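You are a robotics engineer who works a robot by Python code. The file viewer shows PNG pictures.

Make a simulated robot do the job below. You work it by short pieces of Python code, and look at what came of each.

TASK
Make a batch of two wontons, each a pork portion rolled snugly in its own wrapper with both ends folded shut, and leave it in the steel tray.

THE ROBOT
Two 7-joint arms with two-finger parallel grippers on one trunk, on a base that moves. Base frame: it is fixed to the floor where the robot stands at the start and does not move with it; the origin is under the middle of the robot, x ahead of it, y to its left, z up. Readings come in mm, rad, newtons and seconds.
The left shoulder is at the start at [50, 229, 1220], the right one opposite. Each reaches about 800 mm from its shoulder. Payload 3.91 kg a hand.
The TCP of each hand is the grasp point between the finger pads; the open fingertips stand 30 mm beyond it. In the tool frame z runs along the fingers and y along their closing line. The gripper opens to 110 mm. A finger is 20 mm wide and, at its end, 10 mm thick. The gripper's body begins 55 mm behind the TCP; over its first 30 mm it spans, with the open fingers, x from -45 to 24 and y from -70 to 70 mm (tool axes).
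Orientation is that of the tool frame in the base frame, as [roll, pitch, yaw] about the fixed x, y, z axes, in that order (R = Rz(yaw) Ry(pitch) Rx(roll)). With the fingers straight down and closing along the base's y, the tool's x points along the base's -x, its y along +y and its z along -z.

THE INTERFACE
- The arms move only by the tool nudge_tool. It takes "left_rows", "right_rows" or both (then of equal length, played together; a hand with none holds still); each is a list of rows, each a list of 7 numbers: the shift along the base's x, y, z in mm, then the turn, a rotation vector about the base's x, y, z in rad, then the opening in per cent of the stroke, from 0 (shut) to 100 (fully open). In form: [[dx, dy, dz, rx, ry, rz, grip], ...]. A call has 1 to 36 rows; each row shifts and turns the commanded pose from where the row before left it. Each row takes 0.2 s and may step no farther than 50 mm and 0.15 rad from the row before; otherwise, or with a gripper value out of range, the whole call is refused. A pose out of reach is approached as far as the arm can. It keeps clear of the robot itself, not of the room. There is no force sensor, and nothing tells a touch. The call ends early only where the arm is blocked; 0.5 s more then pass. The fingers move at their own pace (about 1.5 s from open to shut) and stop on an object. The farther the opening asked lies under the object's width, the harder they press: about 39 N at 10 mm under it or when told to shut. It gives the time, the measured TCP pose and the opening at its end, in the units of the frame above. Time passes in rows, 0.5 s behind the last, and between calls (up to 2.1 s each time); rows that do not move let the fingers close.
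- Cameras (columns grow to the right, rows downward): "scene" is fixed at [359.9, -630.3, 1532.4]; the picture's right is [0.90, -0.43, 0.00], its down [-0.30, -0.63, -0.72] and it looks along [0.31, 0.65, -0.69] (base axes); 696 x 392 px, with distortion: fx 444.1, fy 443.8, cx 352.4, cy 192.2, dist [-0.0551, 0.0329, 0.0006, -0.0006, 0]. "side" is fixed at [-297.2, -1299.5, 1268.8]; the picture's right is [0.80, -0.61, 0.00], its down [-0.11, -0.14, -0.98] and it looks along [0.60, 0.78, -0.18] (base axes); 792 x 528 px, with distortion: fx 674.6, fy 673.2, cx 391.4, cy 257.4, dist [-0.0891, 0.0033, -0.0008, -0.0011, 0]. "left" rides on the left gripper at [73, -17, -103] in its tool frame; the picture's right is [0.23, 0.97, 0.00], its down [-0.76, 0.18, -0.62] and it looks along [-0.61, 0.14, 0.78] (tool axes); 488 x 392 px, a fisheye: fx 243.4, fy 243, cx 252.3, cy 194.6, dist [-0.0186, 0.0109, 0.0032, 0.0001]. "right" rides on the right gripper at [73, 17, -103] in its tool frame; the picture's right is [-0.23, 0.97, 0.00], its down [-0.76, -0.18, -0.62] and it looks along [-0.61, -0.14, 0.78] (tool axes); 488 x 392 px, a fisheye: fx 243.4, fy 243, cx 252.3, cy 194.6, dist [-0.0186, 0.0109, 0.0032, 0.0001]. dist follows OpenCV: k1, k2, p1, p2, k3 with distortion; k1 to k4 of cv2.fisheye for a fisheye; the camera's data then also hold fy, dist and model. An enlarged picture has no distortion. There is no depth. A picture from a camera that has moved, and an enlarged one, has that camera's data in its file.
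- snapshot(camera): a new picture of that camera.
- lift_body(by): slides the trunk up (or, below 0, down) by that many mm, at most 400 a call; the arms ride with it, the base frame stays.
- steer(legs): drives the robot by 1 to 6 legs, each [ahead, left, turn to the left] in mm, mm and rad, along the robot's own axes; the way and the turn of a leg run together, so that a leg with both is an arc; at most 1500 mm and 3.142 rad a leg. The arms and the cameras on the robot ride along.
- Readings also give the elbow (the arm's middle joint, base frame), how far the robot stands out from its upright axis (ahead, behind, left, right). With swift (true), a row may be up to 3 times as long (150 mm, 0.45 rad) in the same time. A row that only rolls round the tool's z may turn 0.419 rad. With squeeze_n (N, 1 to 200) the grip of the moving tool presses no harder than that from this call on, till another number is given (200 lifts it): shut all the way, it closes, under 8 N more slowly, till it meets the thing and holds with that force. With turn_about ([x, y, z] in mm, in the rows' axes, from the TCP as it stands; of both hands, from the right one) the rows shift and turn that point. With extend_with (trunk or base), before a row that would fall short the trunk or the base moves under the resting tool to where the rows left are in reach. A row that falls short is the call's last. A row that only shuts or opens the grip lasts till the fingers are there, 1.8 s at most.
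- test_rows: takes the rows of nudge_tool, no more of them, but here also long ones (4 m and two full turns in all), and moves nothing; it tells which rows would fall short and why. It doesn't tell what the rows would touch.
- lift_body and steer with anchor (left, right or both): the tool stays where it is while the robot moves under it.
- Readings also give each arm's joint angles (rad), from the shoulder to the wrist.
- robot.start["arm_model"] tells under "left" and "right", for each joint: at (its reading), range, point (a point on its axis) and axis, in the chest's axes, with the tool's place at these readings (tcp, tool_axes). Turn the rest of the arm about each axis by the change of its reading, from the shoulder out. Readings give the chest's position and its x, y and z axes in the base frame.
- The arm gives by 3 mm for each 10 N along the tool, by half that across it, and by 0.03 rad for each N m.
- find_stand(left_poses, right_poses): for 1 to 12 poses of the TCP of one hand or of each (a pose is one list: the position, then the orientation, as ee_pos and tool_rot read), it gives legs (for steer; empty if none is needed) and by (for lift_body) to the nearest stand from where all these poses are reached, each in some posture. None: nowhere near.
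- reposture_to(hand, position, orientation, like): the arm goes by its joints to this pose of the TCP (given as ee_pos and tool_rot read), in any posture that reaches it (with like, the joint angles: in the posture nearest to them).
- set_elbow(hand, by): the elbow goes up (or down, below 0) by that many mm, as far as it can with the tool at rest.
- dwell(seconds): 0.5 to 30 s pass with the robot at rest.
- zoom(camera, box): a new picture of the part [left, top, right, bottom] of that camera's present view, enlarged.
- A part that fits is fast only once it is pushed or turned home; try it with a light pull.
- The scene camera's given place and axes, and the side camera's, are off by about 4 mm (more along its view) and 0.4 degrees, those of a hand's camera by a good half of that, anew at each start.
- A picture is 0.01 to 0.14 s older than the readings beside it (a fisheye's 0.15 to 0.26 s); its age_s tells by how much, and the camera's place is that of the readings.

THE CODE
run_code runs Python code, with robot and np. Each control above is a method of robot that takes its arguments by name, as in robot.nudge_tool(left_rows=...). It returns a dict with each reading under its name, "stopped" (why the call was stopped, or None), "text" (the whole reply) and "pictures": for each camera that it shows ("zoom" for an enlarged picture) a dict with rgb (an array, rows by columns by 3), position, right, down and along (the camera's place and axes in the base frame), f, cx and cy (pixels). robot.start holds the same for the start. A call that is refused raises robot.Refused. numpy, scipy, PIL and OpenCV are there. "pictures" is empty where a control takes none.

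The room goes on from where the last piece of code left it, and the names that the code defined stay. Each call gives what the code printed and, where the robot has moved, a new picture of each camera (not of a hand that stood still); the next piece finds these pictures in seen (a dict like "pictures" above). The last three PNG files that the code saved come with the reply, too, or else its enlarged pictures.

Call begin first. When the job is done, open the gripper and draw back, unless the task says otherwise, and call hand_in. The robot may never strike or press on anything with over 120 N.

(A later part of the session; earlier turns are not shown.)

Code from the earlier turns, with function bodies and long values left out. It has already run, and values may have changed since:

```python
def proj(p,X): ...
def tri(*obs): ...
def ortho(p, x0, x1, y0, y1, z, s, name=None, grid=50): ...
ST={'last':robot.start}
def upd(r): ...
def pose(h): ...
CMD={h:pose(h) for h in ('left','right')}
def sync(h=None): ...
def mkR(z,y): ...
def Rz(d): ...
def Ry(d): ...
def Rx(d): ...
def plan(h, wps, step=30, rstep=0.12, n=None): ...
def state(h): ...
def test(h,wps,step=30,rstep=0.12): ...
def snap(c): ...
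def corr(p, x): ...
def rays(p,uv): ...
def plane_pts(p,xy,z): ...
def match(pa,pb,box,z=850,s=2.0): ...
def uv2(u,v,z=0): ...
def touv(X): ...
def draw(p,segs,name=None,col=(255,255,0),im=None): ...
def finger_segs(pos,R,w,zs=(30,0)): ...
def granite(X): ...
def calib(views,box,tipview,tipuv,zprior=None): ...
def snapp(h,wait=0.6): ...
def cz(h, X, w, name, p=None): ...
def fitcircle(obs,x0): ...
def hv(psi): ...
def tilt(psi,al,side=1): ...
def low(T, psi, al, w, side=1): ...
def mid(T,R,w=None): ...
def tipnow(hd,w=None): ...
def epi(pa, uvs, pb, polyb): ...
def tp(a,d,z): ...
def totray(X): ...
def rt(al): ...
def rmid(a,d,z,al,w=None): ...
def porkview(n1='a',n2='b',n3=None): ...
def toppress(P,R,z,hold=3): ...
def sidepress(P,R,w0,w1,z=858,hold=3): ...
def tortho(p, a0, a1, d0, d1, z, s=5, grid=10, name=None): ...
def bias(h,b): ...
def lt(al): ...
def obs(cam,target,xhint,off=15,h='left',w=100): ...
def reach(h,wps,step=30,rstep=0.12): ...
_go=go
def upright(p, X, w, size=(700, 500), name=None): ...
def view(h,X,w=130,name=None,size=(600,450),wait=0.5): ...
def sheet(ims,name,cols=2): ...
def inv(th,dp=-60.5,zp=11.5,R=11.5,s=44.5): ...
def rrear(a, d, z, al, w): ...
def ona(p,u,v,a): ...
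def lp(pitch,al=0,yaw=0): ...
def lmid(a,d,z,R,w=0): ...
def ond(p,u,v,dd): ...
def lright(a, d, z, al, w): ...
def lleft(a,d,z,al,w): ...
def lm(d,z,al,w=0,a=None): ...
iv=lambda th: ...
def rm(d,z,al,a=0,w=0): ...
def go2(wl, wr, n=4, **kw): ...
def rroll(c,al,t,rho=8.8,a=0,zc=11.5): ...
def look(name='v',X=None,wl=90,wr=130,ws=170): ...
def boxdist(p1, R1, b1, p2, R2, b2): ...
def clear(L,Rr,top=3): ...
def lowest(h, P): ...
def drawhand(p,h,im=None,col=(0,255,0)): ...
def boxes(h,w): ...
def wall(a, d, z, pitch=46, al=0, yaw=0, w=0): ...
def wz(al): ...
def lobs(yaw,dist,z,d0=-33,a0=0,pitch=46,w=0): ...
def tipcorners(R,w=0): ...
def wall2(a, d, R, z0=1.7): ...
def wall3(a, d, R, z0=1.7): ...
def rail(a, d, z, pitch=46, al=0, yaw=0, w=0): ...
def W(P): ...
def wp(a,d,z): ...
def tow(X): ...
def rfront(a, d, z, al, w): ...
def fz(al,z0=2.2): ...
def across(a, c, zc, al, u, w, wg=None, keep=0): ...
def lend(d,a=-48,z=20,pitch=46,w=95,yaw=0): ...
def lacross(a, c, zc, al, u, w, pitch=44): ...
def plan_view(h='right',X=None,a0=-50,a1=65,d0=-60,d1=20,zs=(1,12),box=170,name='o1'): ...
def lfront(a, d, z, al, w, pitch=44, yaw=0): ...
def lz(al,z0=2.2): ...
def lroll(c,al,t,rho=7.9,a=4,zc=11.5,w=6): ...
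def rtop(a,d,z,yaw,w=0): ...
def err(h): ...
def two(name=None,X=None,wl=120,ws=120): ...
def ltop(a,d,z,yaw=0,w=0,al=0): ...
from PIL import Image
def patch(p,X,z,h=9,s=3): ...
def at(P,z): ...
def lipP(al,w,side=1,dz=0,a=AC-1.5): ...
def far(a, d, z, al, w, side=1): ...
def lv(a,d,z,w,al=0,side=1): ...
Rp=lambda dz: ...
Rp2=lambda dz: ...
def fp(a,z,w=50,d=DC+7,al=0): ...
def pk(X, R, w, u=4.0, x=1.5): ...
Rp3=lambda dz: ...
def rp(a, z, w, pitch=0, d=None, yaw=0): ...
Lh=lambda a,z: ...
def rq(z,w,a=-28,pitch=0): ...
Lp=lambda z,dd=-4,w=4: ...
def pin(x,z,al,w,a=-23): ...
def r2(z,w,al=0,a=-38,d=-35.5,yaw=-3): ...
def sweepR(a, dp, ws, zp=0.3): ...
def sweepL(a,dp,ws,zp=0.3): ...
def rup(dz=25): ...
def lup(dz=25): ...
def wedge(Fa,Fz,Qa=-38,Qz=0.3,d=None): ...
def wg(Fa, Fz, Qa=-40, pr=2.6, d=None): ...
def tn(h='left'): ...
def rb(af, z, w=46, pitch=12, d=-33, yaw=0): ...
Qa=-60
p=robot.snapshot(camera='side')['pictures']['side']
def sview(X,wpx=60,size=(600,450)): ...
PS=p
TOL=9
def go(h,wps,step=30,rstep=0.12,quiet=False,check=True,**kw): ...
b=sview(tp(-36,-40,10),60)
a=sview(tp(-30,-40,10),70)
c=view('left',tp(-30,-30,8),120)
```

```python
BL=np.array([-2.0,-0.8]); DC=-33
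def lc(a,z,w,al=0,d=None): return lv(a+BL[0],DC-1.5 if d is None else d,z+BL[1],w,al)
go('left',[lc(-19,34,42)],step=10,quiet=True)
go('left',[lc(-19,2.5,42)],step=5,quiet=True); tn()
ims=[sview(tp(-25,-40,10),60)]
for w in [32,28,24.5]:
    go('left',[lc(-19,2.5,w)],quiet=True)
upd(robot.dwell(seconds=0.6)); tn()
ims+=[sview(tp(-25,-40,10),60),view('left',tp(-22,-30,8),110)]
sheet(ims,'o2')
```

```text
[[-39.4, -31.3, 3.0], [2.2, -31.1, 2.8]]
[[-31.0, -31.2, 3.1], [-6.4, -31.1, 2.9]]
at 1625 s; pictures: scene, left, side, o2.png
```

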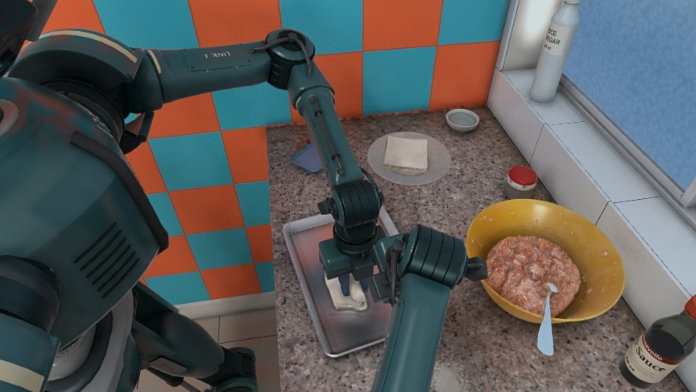

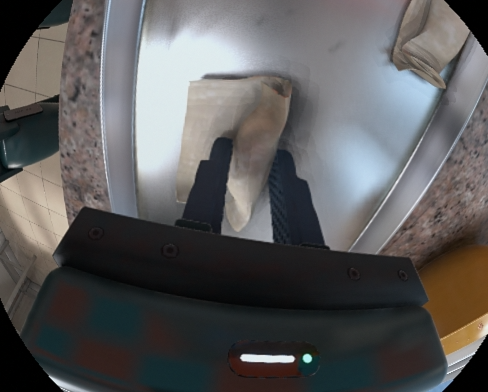

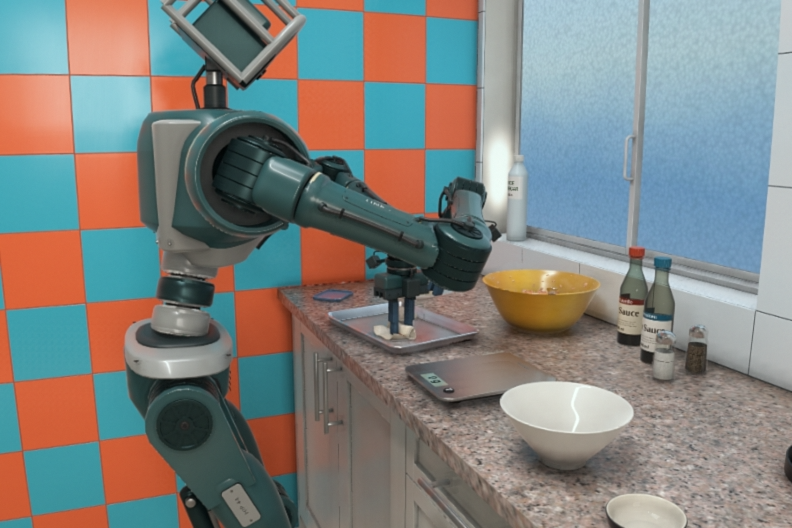

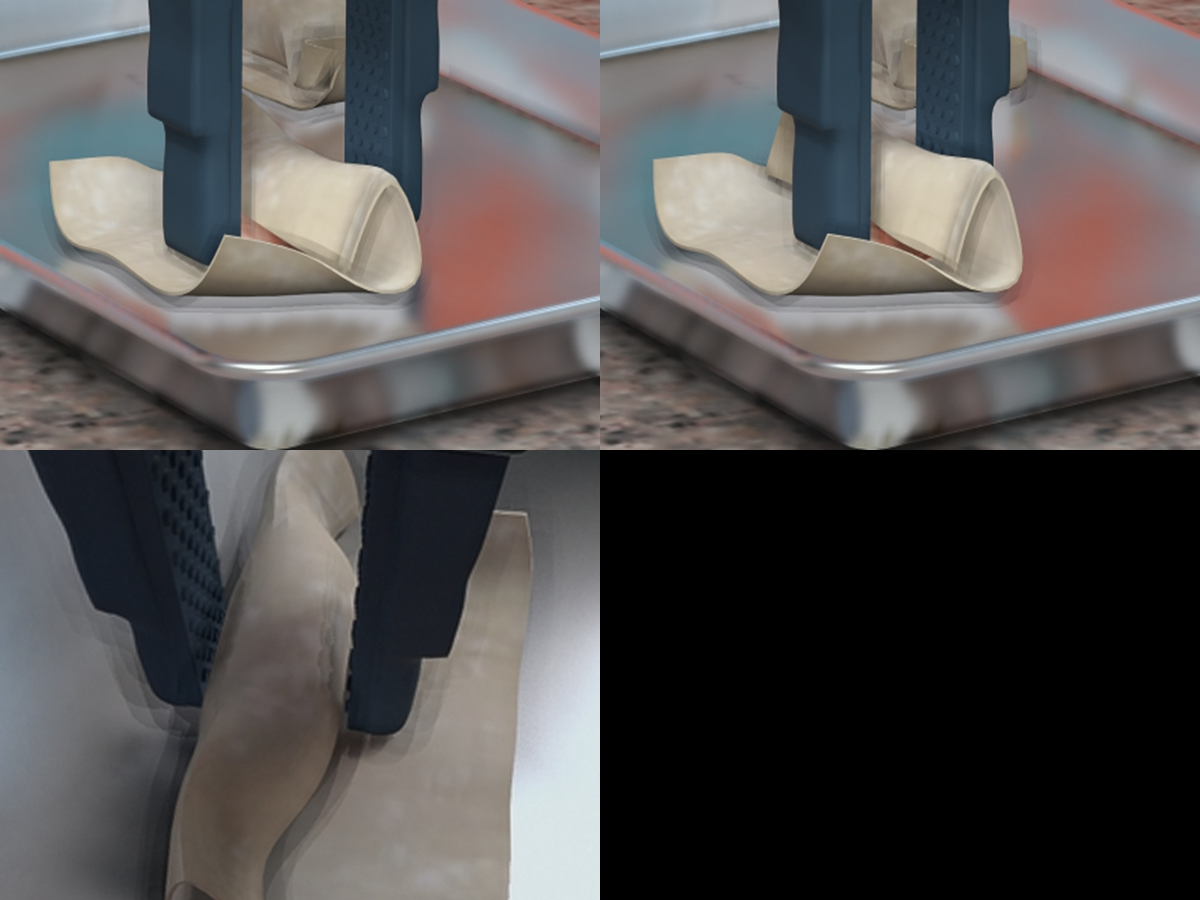

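```python
go('left',[lc(-19,2.5,21)],quiet=True); upd(robot.dwell(seconds=0.8)); tn()
ims=[sview(tp(-25,-40,10),60),view('left',tp(-22,-30,8),110)]
go('left',[lc(-19,2.5,36)],quiet=True); upd(robot.dwell(seconds=0.6))
go('left',[lc(-19,34,36)],step=6,quiet=True)
ims+=[sview(tp(-25,-40,10),60),view('left',tp(-22,-30,8),110)]
sheet(ims,'o2')
z=plan_view('left',a0=-75,a1=15,d0=-90,d1=30,zs=(1,14),box=220,name='o1')
```

```text
[[-28.7, -31.2, 3.1], [-8.7, -31.1, 3.1]]
cam [-34.  40. 164.]
at 1632 s; pictures: scene, left, side, o2.png, o1.png
```

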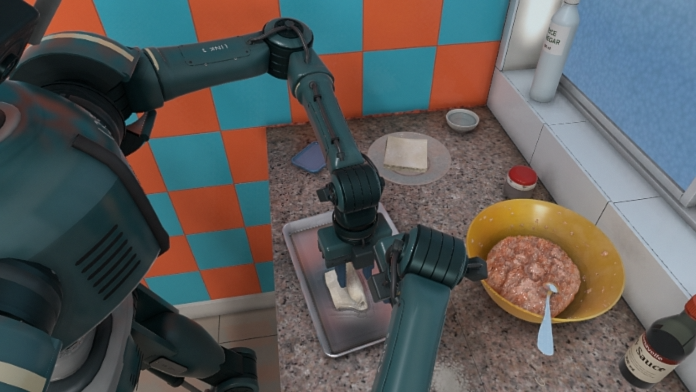

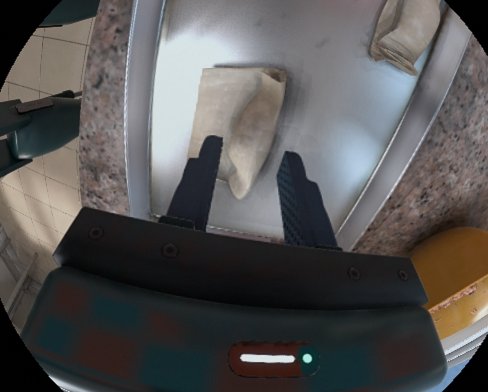

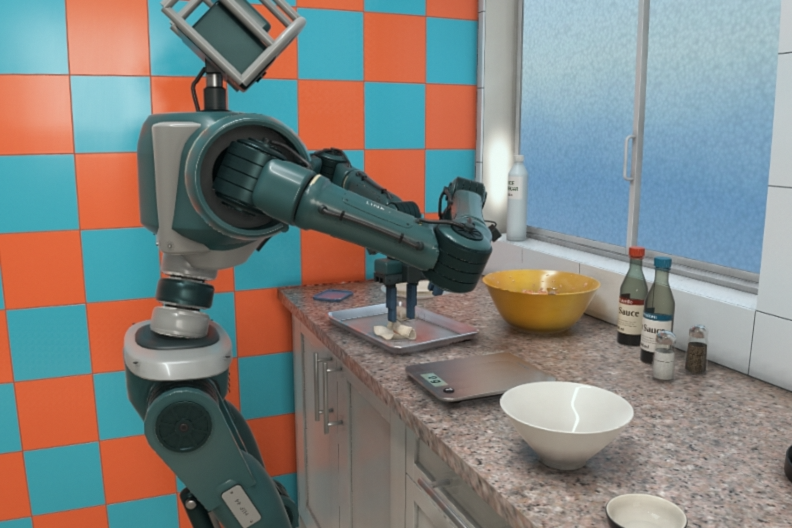

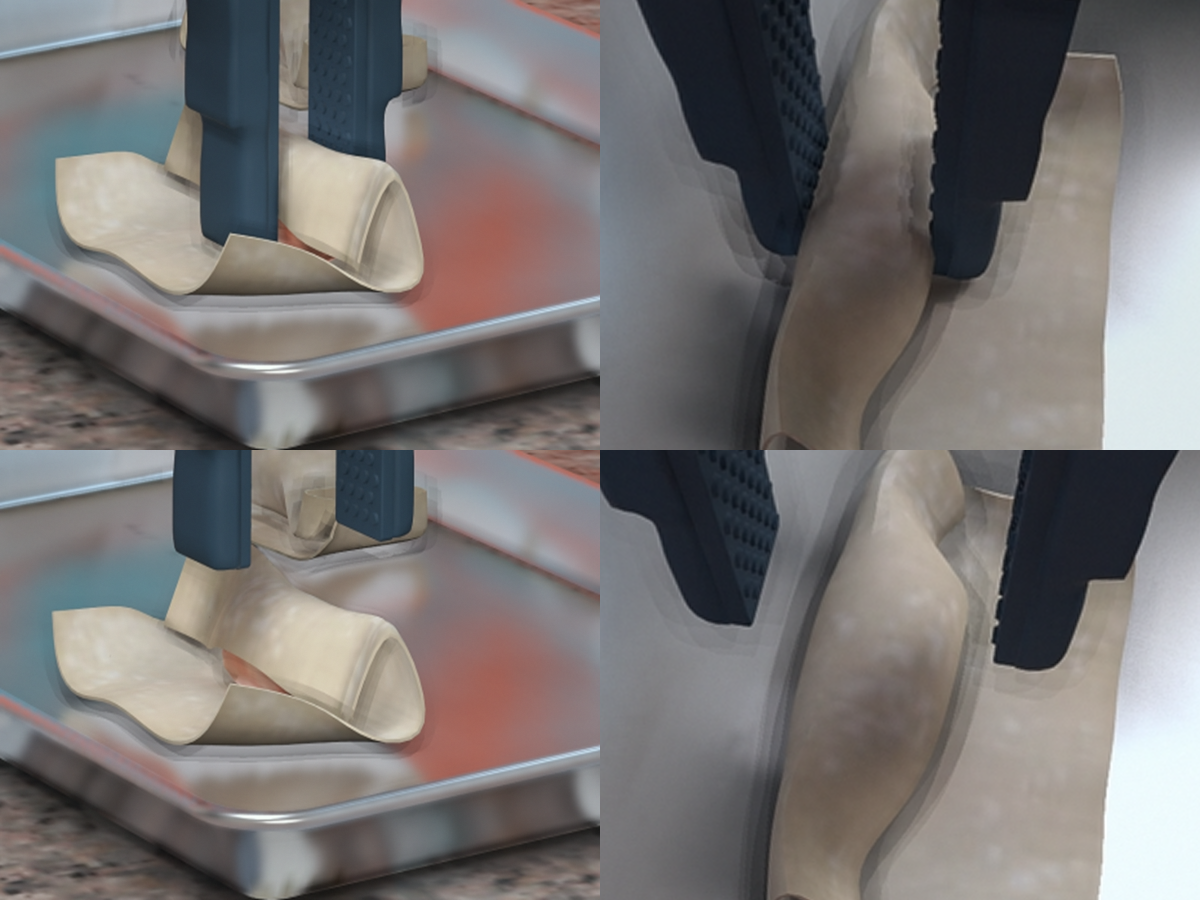

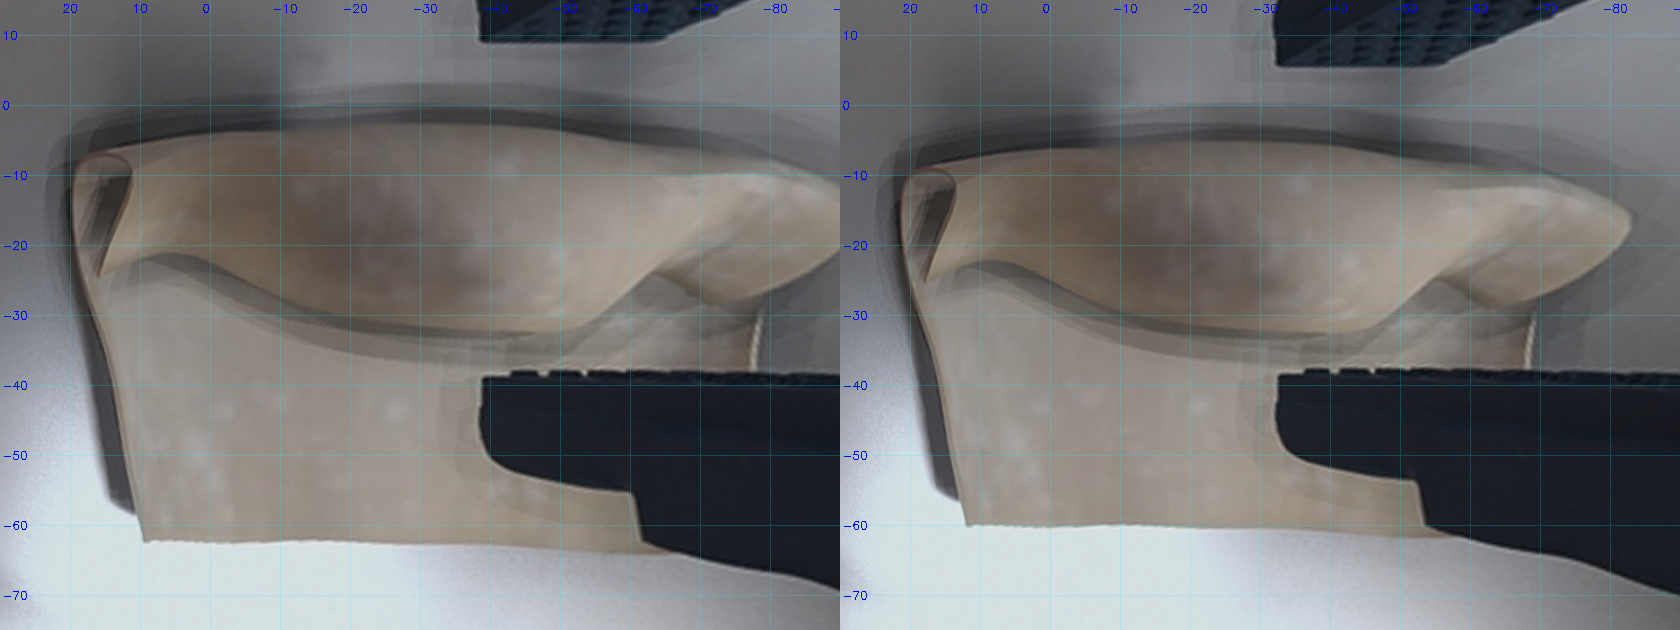

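```python
BL=np.array([-2.8,-1.0]); DC=-34.5; Qa=-62
go('left',[wg(1,1.2,Qa,pr=-30)],step=8,quiet=True); upd(robot.dwell(seconds=0.5))
go('left',[wg(1,1.2,Qa,pr=-4)],step=6,quiet=True)
go('left',[wg(1,1.2,Qa,pr=2.6)],step=2,quiet=True); tn()
go('left',[wg(-2.5,1.2,Qa,2.6),wg(-6,1.4,Qa,2.6),wg(-9.6,5.2,Qa,2.6),wg(-13.8,9.5,Qa,2.6)],step=1.5,rstep=0.02,quiet=True); tn()
ims=[sview(tp(-30,-40,10),60),view('left',tp(-30,-30,8),110)]
go('left',[wg(-18.6,12.8,Qa,2.6),wg(-24,15.8,Qa,2.6)],step=1.5,rstep=0.02,quiet=True); tn()
ims+=[sview(tp(-30,-40,10),60),view('left',tp(-30,-30,8),110)]
sheet(ims,'o2')
```

```text
[[-52.0, -32.6, 0.7], [1.2, -32.4, 0.7]]
[[-52.2, -33.1, 4.1], [-14.2, -32.9, 10.6]]
[[-52.0, -33.6, 4.7], [-23.2, -33.4, 16.0]]
at 1642 s; pictures: scene, left, side, o2.png
```

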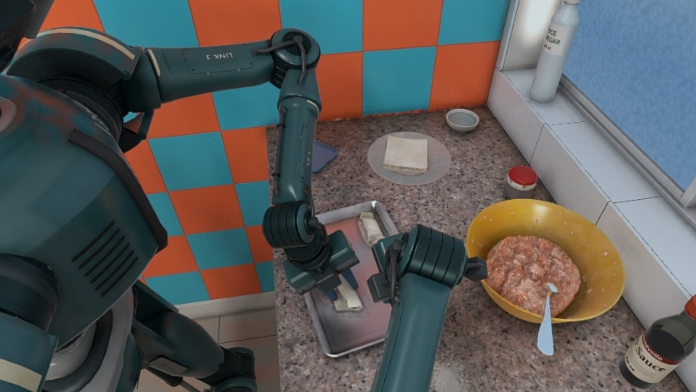

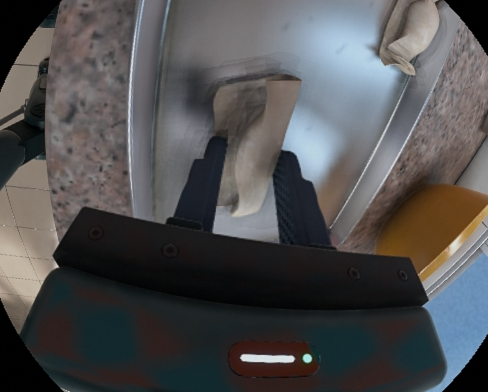

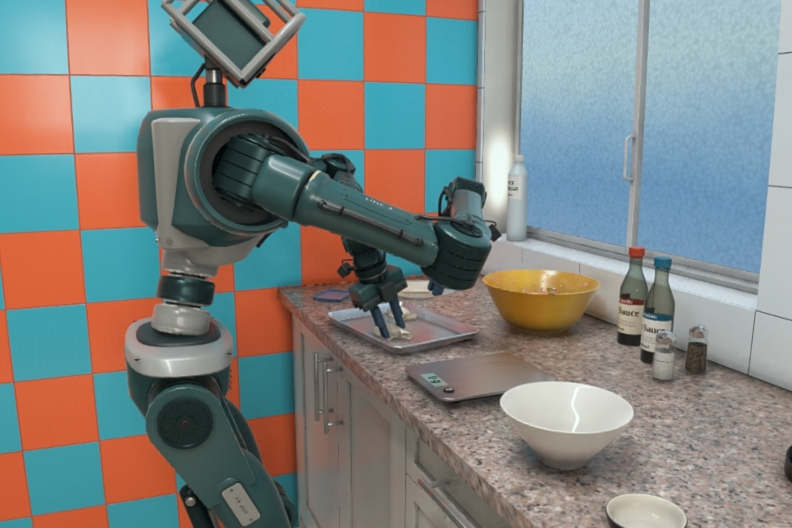

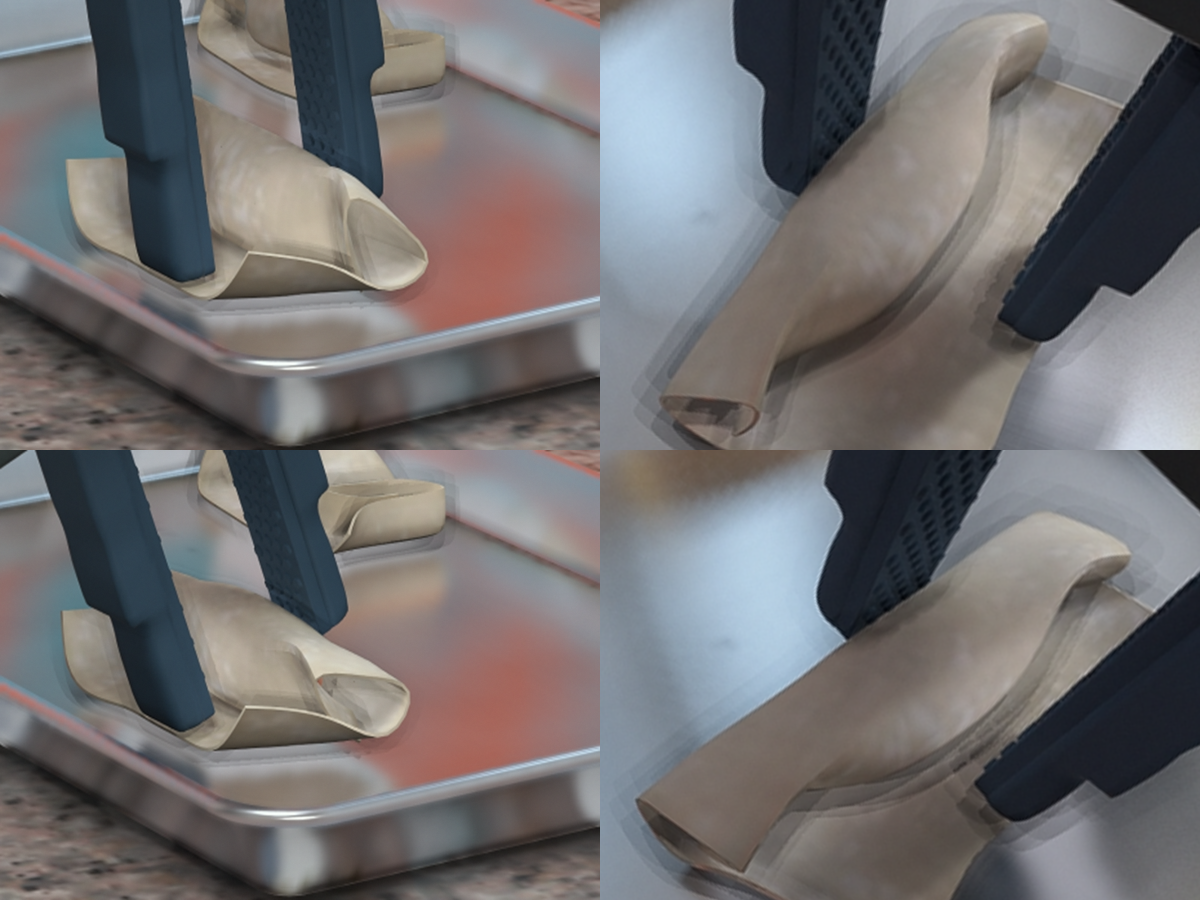

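```python
ims=[]
for F in [(-29,17.6),(-33.5,18.3)]:
    go('left',[wg(*F,Qa,2.6)],step=1.5,rstep=0.02,quiet=True); tn()
    ims+=[sview(tp(-38,-40,10),50),view('left',tp(-38,-30,8),100)]
sheet(ims,'o2')
```

```text
[[-52.7, -31.2, 6.1], [-28.3, -31.1, 18.4]]
[[-52.6, -33.9, 6.4], [-33.3, -33.8, 18.3]]
at 1645 s; pictures: scene, left, side, o2.png
```

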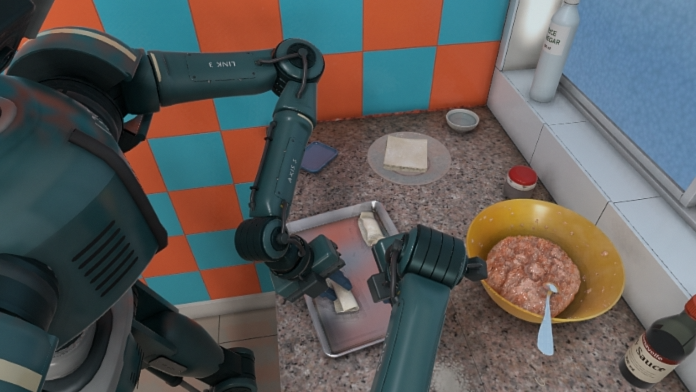

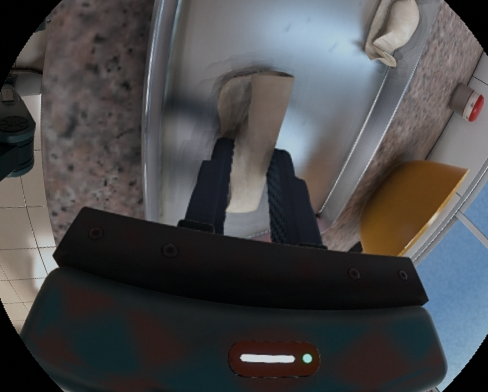

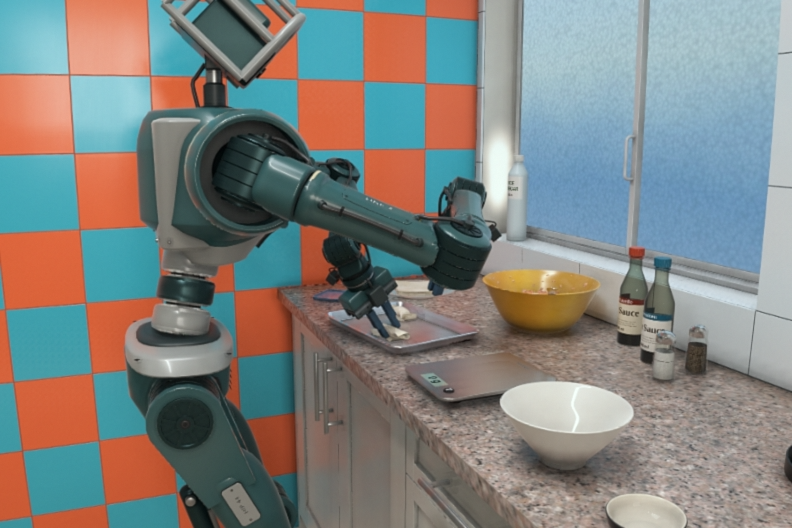

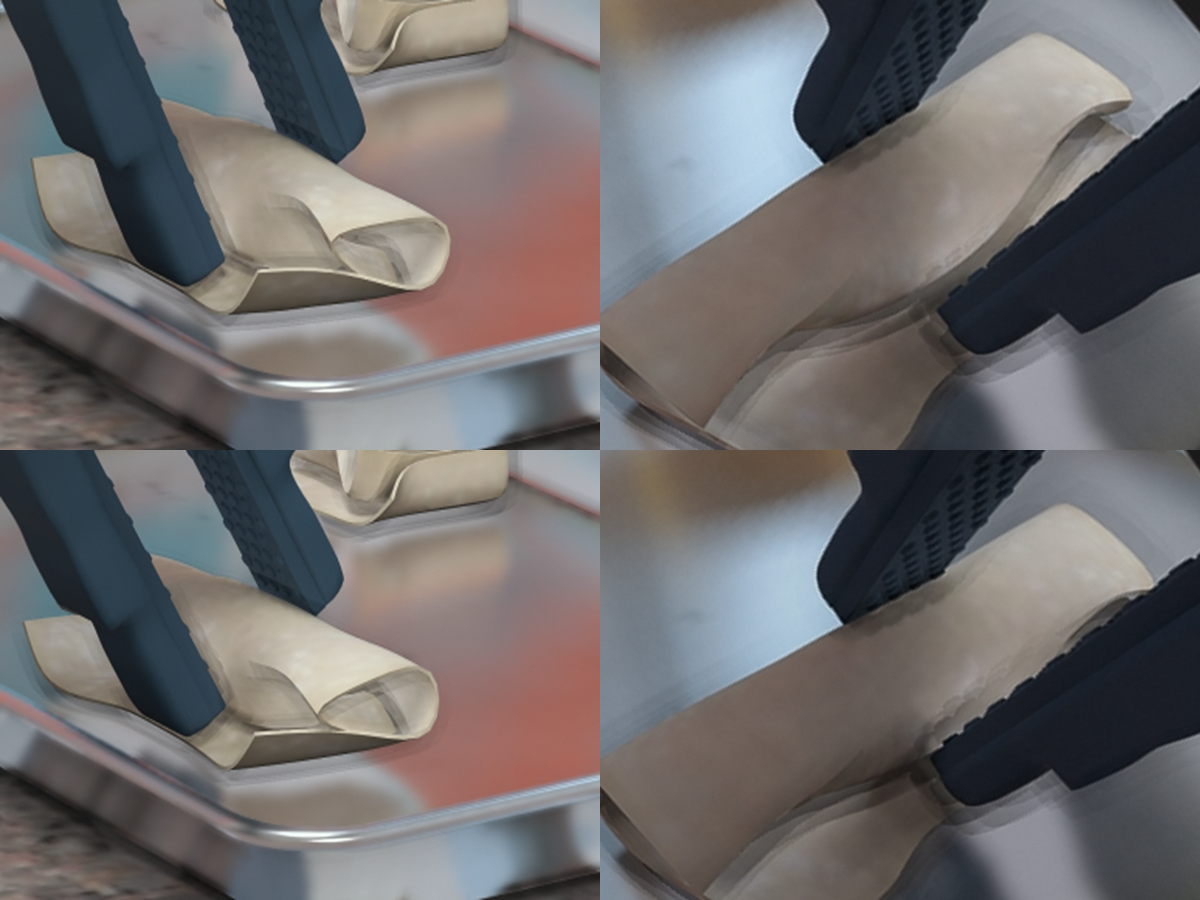

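```python
go('left',[(lambda P:(P[0],P[1],None))(wg(-37.5,21,Qa,2.4)),(lambda P:(P[0],P[1],None))(wg(-41,24,Qa,2.2))],step=1.5,rstep=0.02,quiet=True); tn()
print(wg(-41,24,Qa,2.2)[2], lowest('left',wg(-41,24,Qa,2.2)))
ims=[sview(tp(-42,-40,10),50),view('left',tp(-42,-30,8),110)]
sheet(ims,'o2')
Lc=(CMD['left'][0],CMD['left'][1],24)
for pit in [0,6,12]:
    for a in [-38,-50]: print(pit,a,clear(Lc,rp(a,3,52,pit,-32),2))
z=plan_view('left',a0=-85,a1=-5,d0=-90,d1=30,zs=(1,14),box=220,name='o1')
```

```text
[[-56.5, -32.2, 9.5], [-41.6, -32.0, 26.1]]
21.292810675936412 [('tipA', [-43.8, -44.0, 20.8]), ('tipB', [-64.8, -44.0, -2.4]), ('fA', [-58.6, -45.5, 34.2]), ('fB', [-83.0, -45.5, 7.3]), ('body', [-149.5, -59.5, 30.7]), ('box', [-126.8, -80.5, 57.3]), ('back', [-177.0, -76.5, 70.4]), ('cam', [-168.0, 23.5, 74.3])]
0 -38 [(-5.6, 'body', 'box'), (7.2, 'fA', 'box')]
0 -50 [(-17.6, 'body', 'box'), (-0.8, 'fA', 'box')]
6 -38 [(5.3, 'body', 'box'), (12.5, 'fA', 'fA')]
6 -50 [(-6.7, 'body', 'box'), (8.6, 'fA', 'box')]
12 -38 [(12.5, 'fA', 'fA'), (14.0, 'tipA', 'fA')]
12 -50 [(3.9, 'body', 'box'), (12.5, 'fA', 'fA')]
cam [-156.   41.   92.]
at 1650 s; pictures: scene, left, side, o2.png, o1.png
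```

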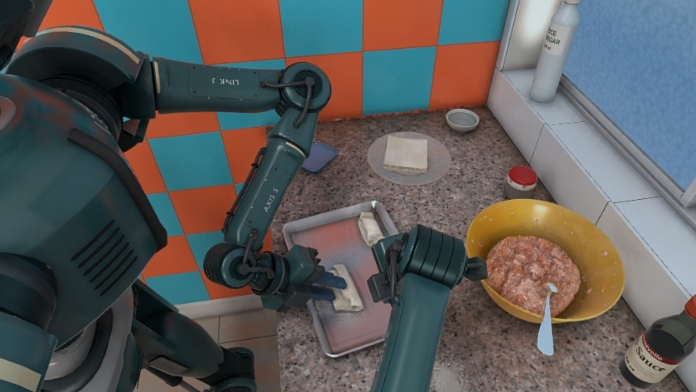

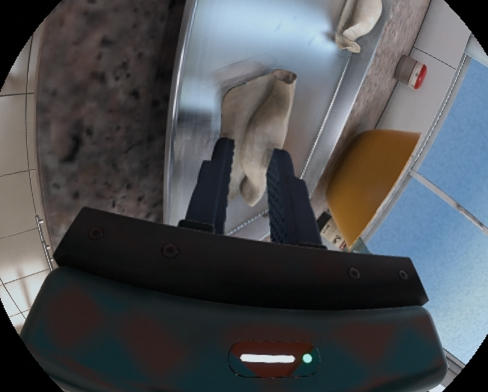

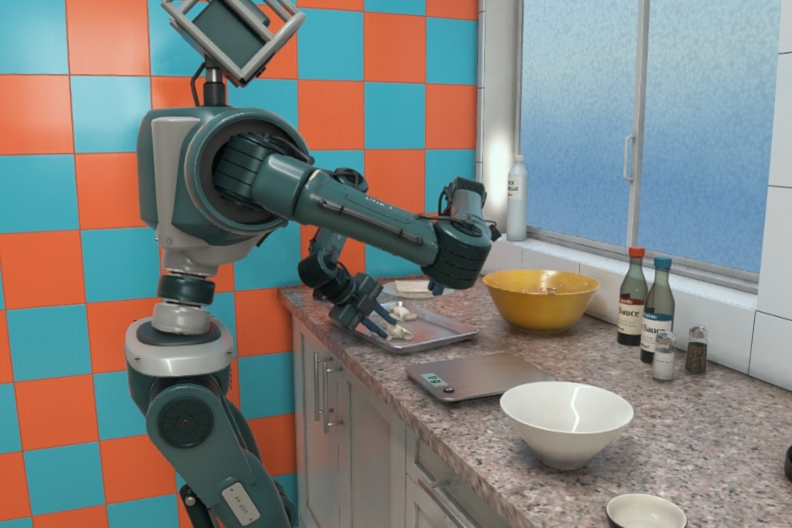

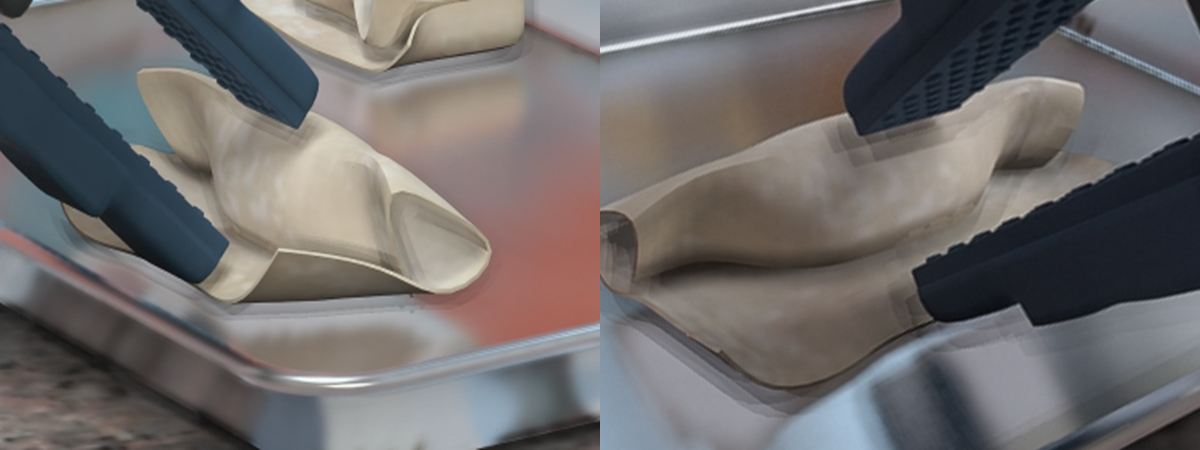

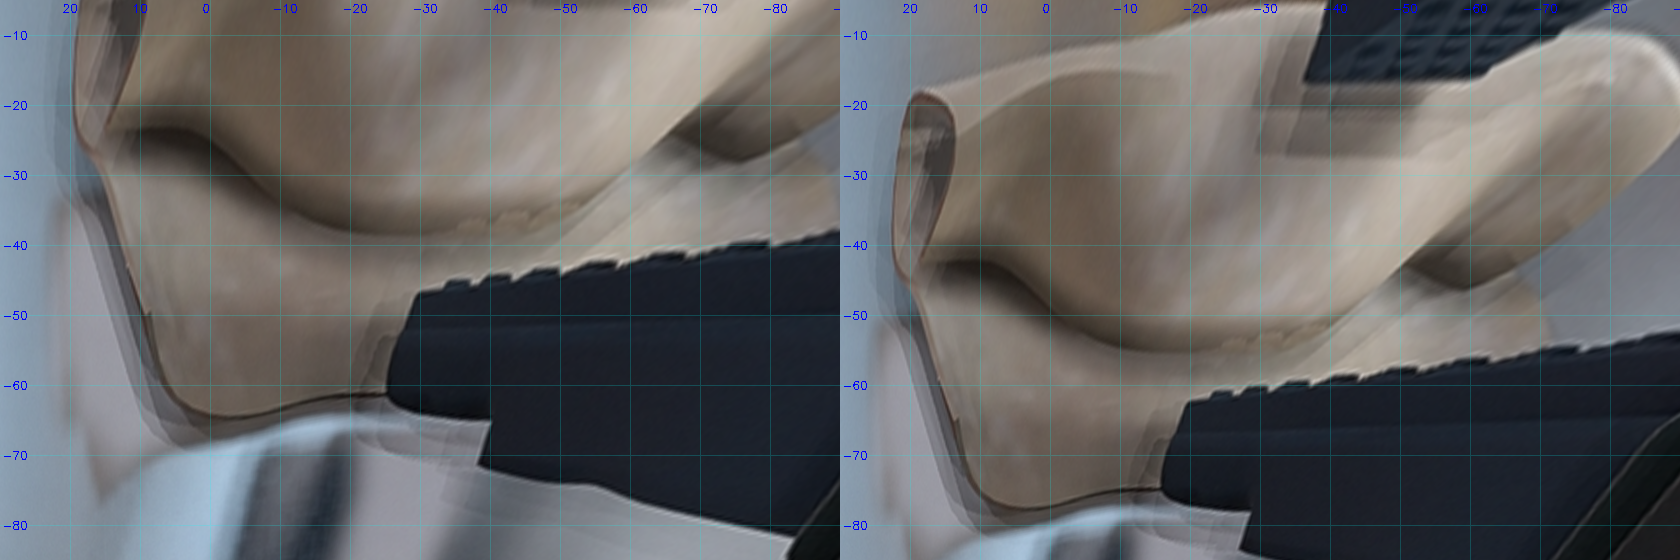

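```python
lup(14)
go('left',[wg(-2,1.2,-60,pr=-32)],step=8,rstep=0.1,quiet=True); upd(robot.dwell(seconds=0.5))
go('left',[wg(-2,3,-60,pr=-4)],step=6,quiet=True)
go('left',[wg(-2,3,-60,pr=2.0)],step=2,quiet=True); tn()
go('left',[wg(23,3,-35,pr=2.0)],step=2.5,quiet=True); tn()
lup(8)
ims=[sview(tp(-10,-40,10),60),view('left',tp(-10,-30,8),110)]
sheet(ims,'o2')
z=plan_view('left',a0=-50,a1=30,d0=-90,d1=30,zs=(1,10),box=220,name='o1')
```

```text
[[-50.8, -31.6, 1.1], [-2.5, -31.4, 2.8]]
[[-27.1, -31.2, 1.3], [21.2, -31.0, 2.8]]
cam [-22.  42. 138.]
at 1660 s; pictures: scene, left, side, o2.png, o1.png
```

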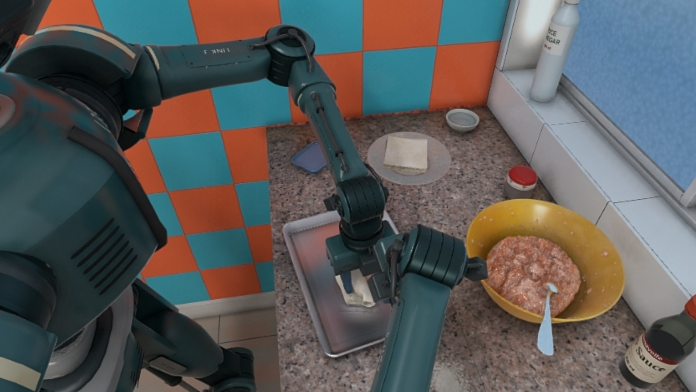

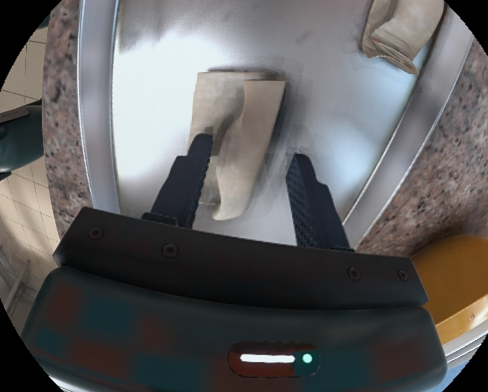

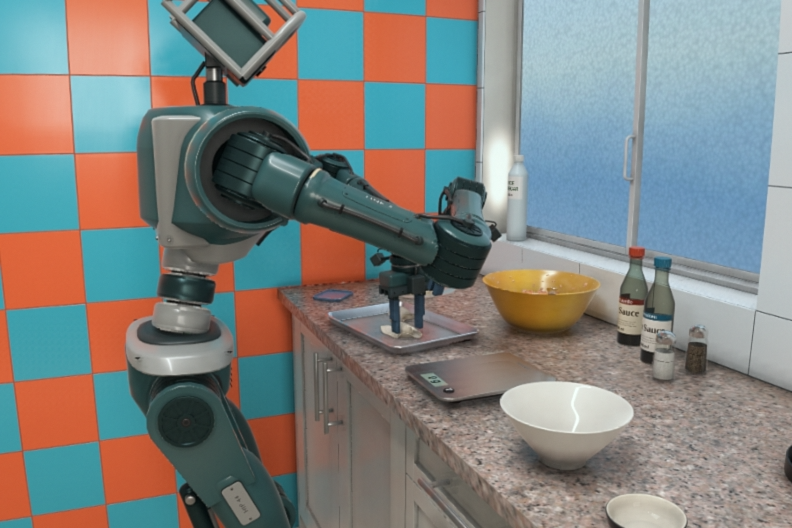

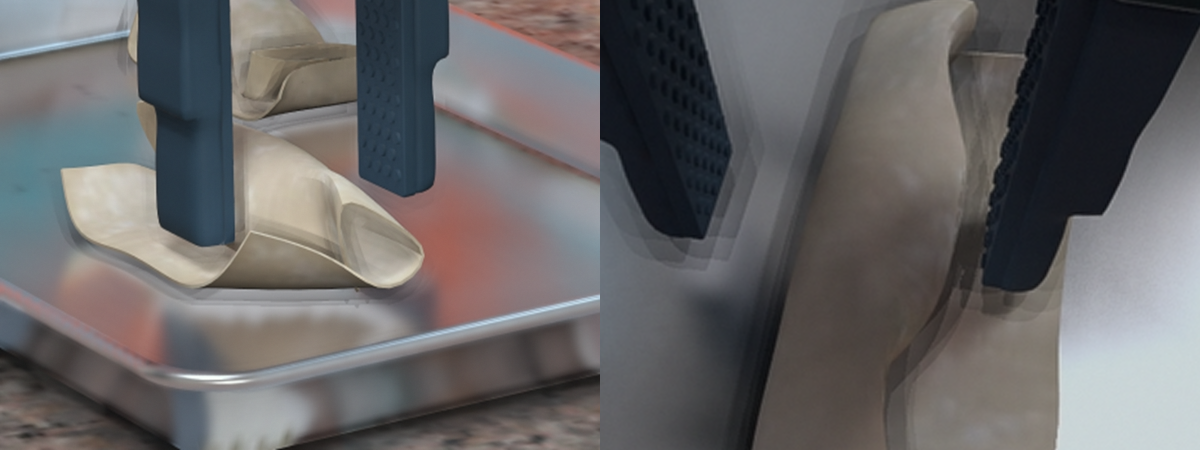

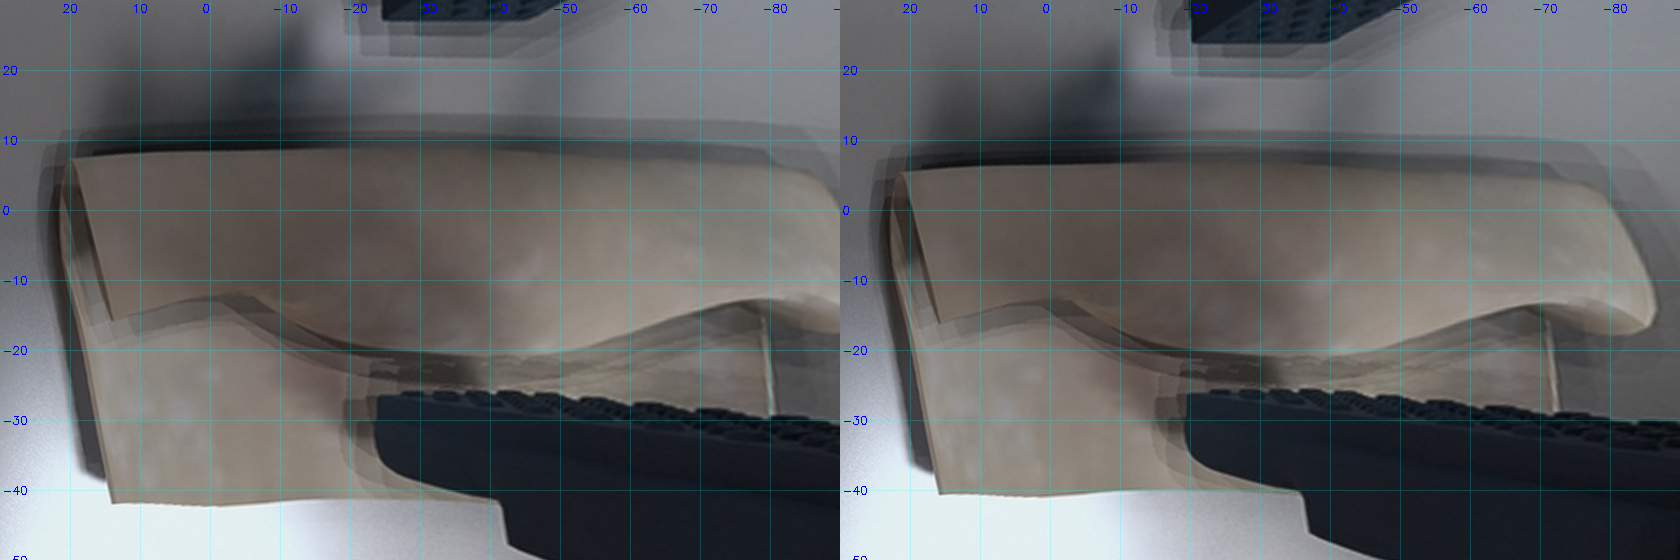

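```python
Qa=-40; DC=-33
go('left',[wg(12.3,1.2,Qa,pr=-5)],step=3,quiet=True); upd(robot.dwell(seconds=0.5))
go('left',[wg(12.3,1.2,Qa,pr=2.6)],step=2,quiet=True); tn()
go('left',[wg(8.9,1.2,Qa,2.6),wg(5.5,1.6,Qa,2.6),wg(1.9,4.7,Qa,2.6),wg(-2.1,8,Qa,2.6)],step=1.5,rstep=0.02,quiet=True); tn()
ims=[sview(tp(-15,-40,10),50),view('left',tp(-15,-30,8),110)]
go('left',[wg(-6.3,10.7,Qa,2.6),wg(-10.3,12.6,Qa,2.6)],step=1.5,rstep=0.02,quiet=True); tn()
ims+=[sview(tp(-15,-40,10),50),view('left',tp(-15,-30,8),110)]
sheet(ims,'o2')
```

```text
[[-31.2, -30.3, 1.1], [11.0, -30.1, 1.1]]
[[-29.7, -30.4, 3.0], [-1.7, -30.4, 8.2]]
[[-30.8, -30.6, 5.0], [-11.1, -30.4, 12.8]]
at 1669 s; pictures: scene, left, side, o2.png
```

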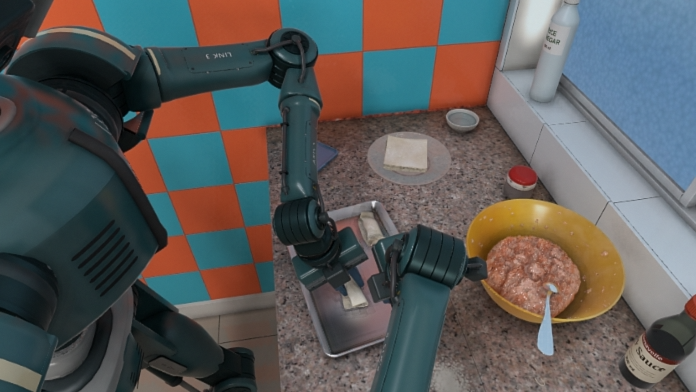

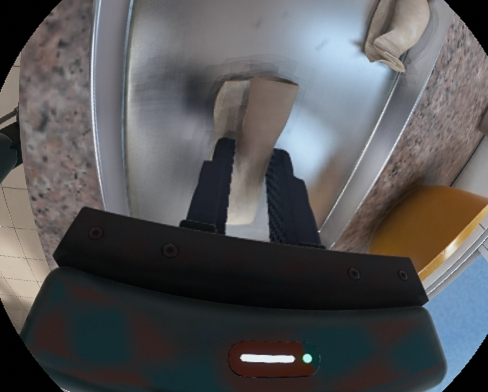

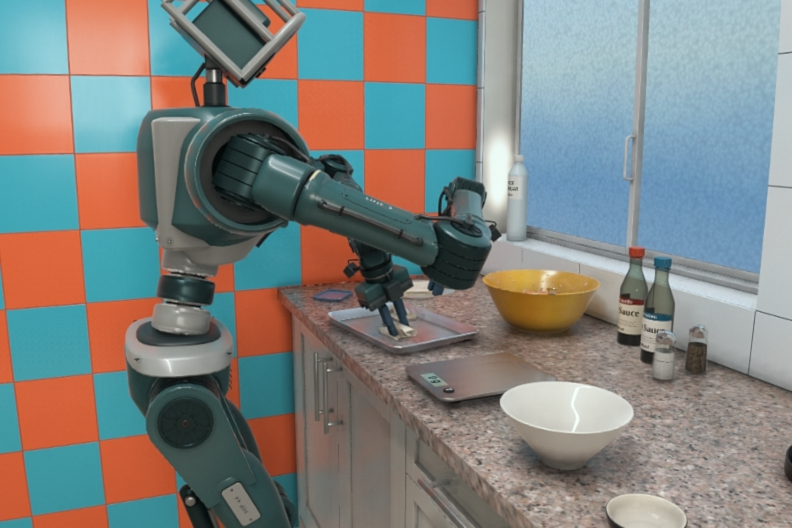

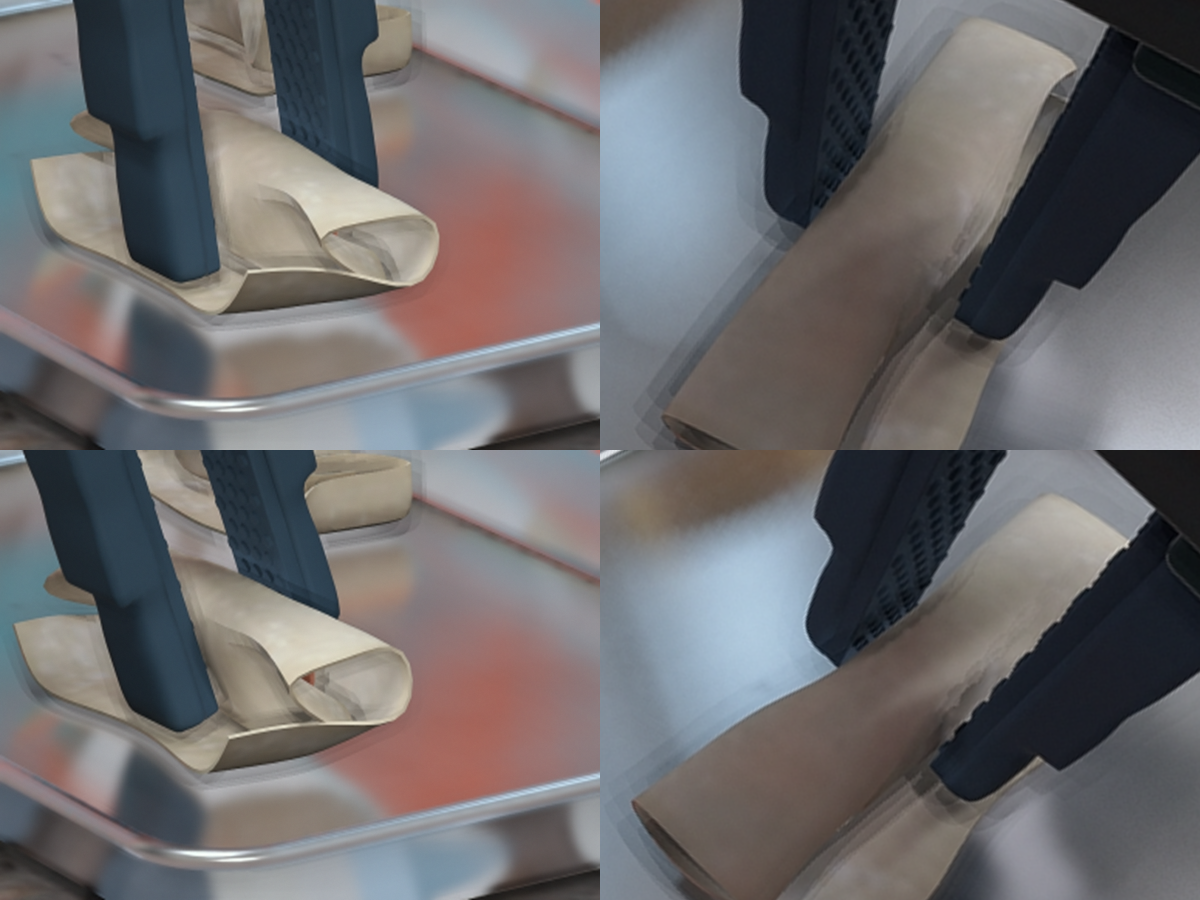

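```python
def wrot(al,w,Qa,pr):
    L=w+10; return wg(Qa+L*np.cos(np.radians(al)),0.8+L*np.sin(np.radians(al)),Qa,pr)
w0=wg(-10.3,12.6,Qa,2.6)[2]; print(w0)
ims=[]
for al in [35,48]:
    P=wrot(al,w0,Qa,2.4 if al<40 else 2.0)
    go('left',[(P[0],P[1],None)],step=1.5,rstep=0.025,quiet=True); tn()
    ims+=[sview(tp(-22,-40,12),50),view('left',tp(-22,-30,10),110)]
sheet(ims,'o2')
```

```text
21.958254019892887
[[-32.5, -31.3, 7.0], [-15.1, -31.2, 19.2]]
[[-33.8, -29.6, 8.3], [-19.7, -29.4, 24.0]]
at 1675 s; pictures: scene, left, side, o2.png
```

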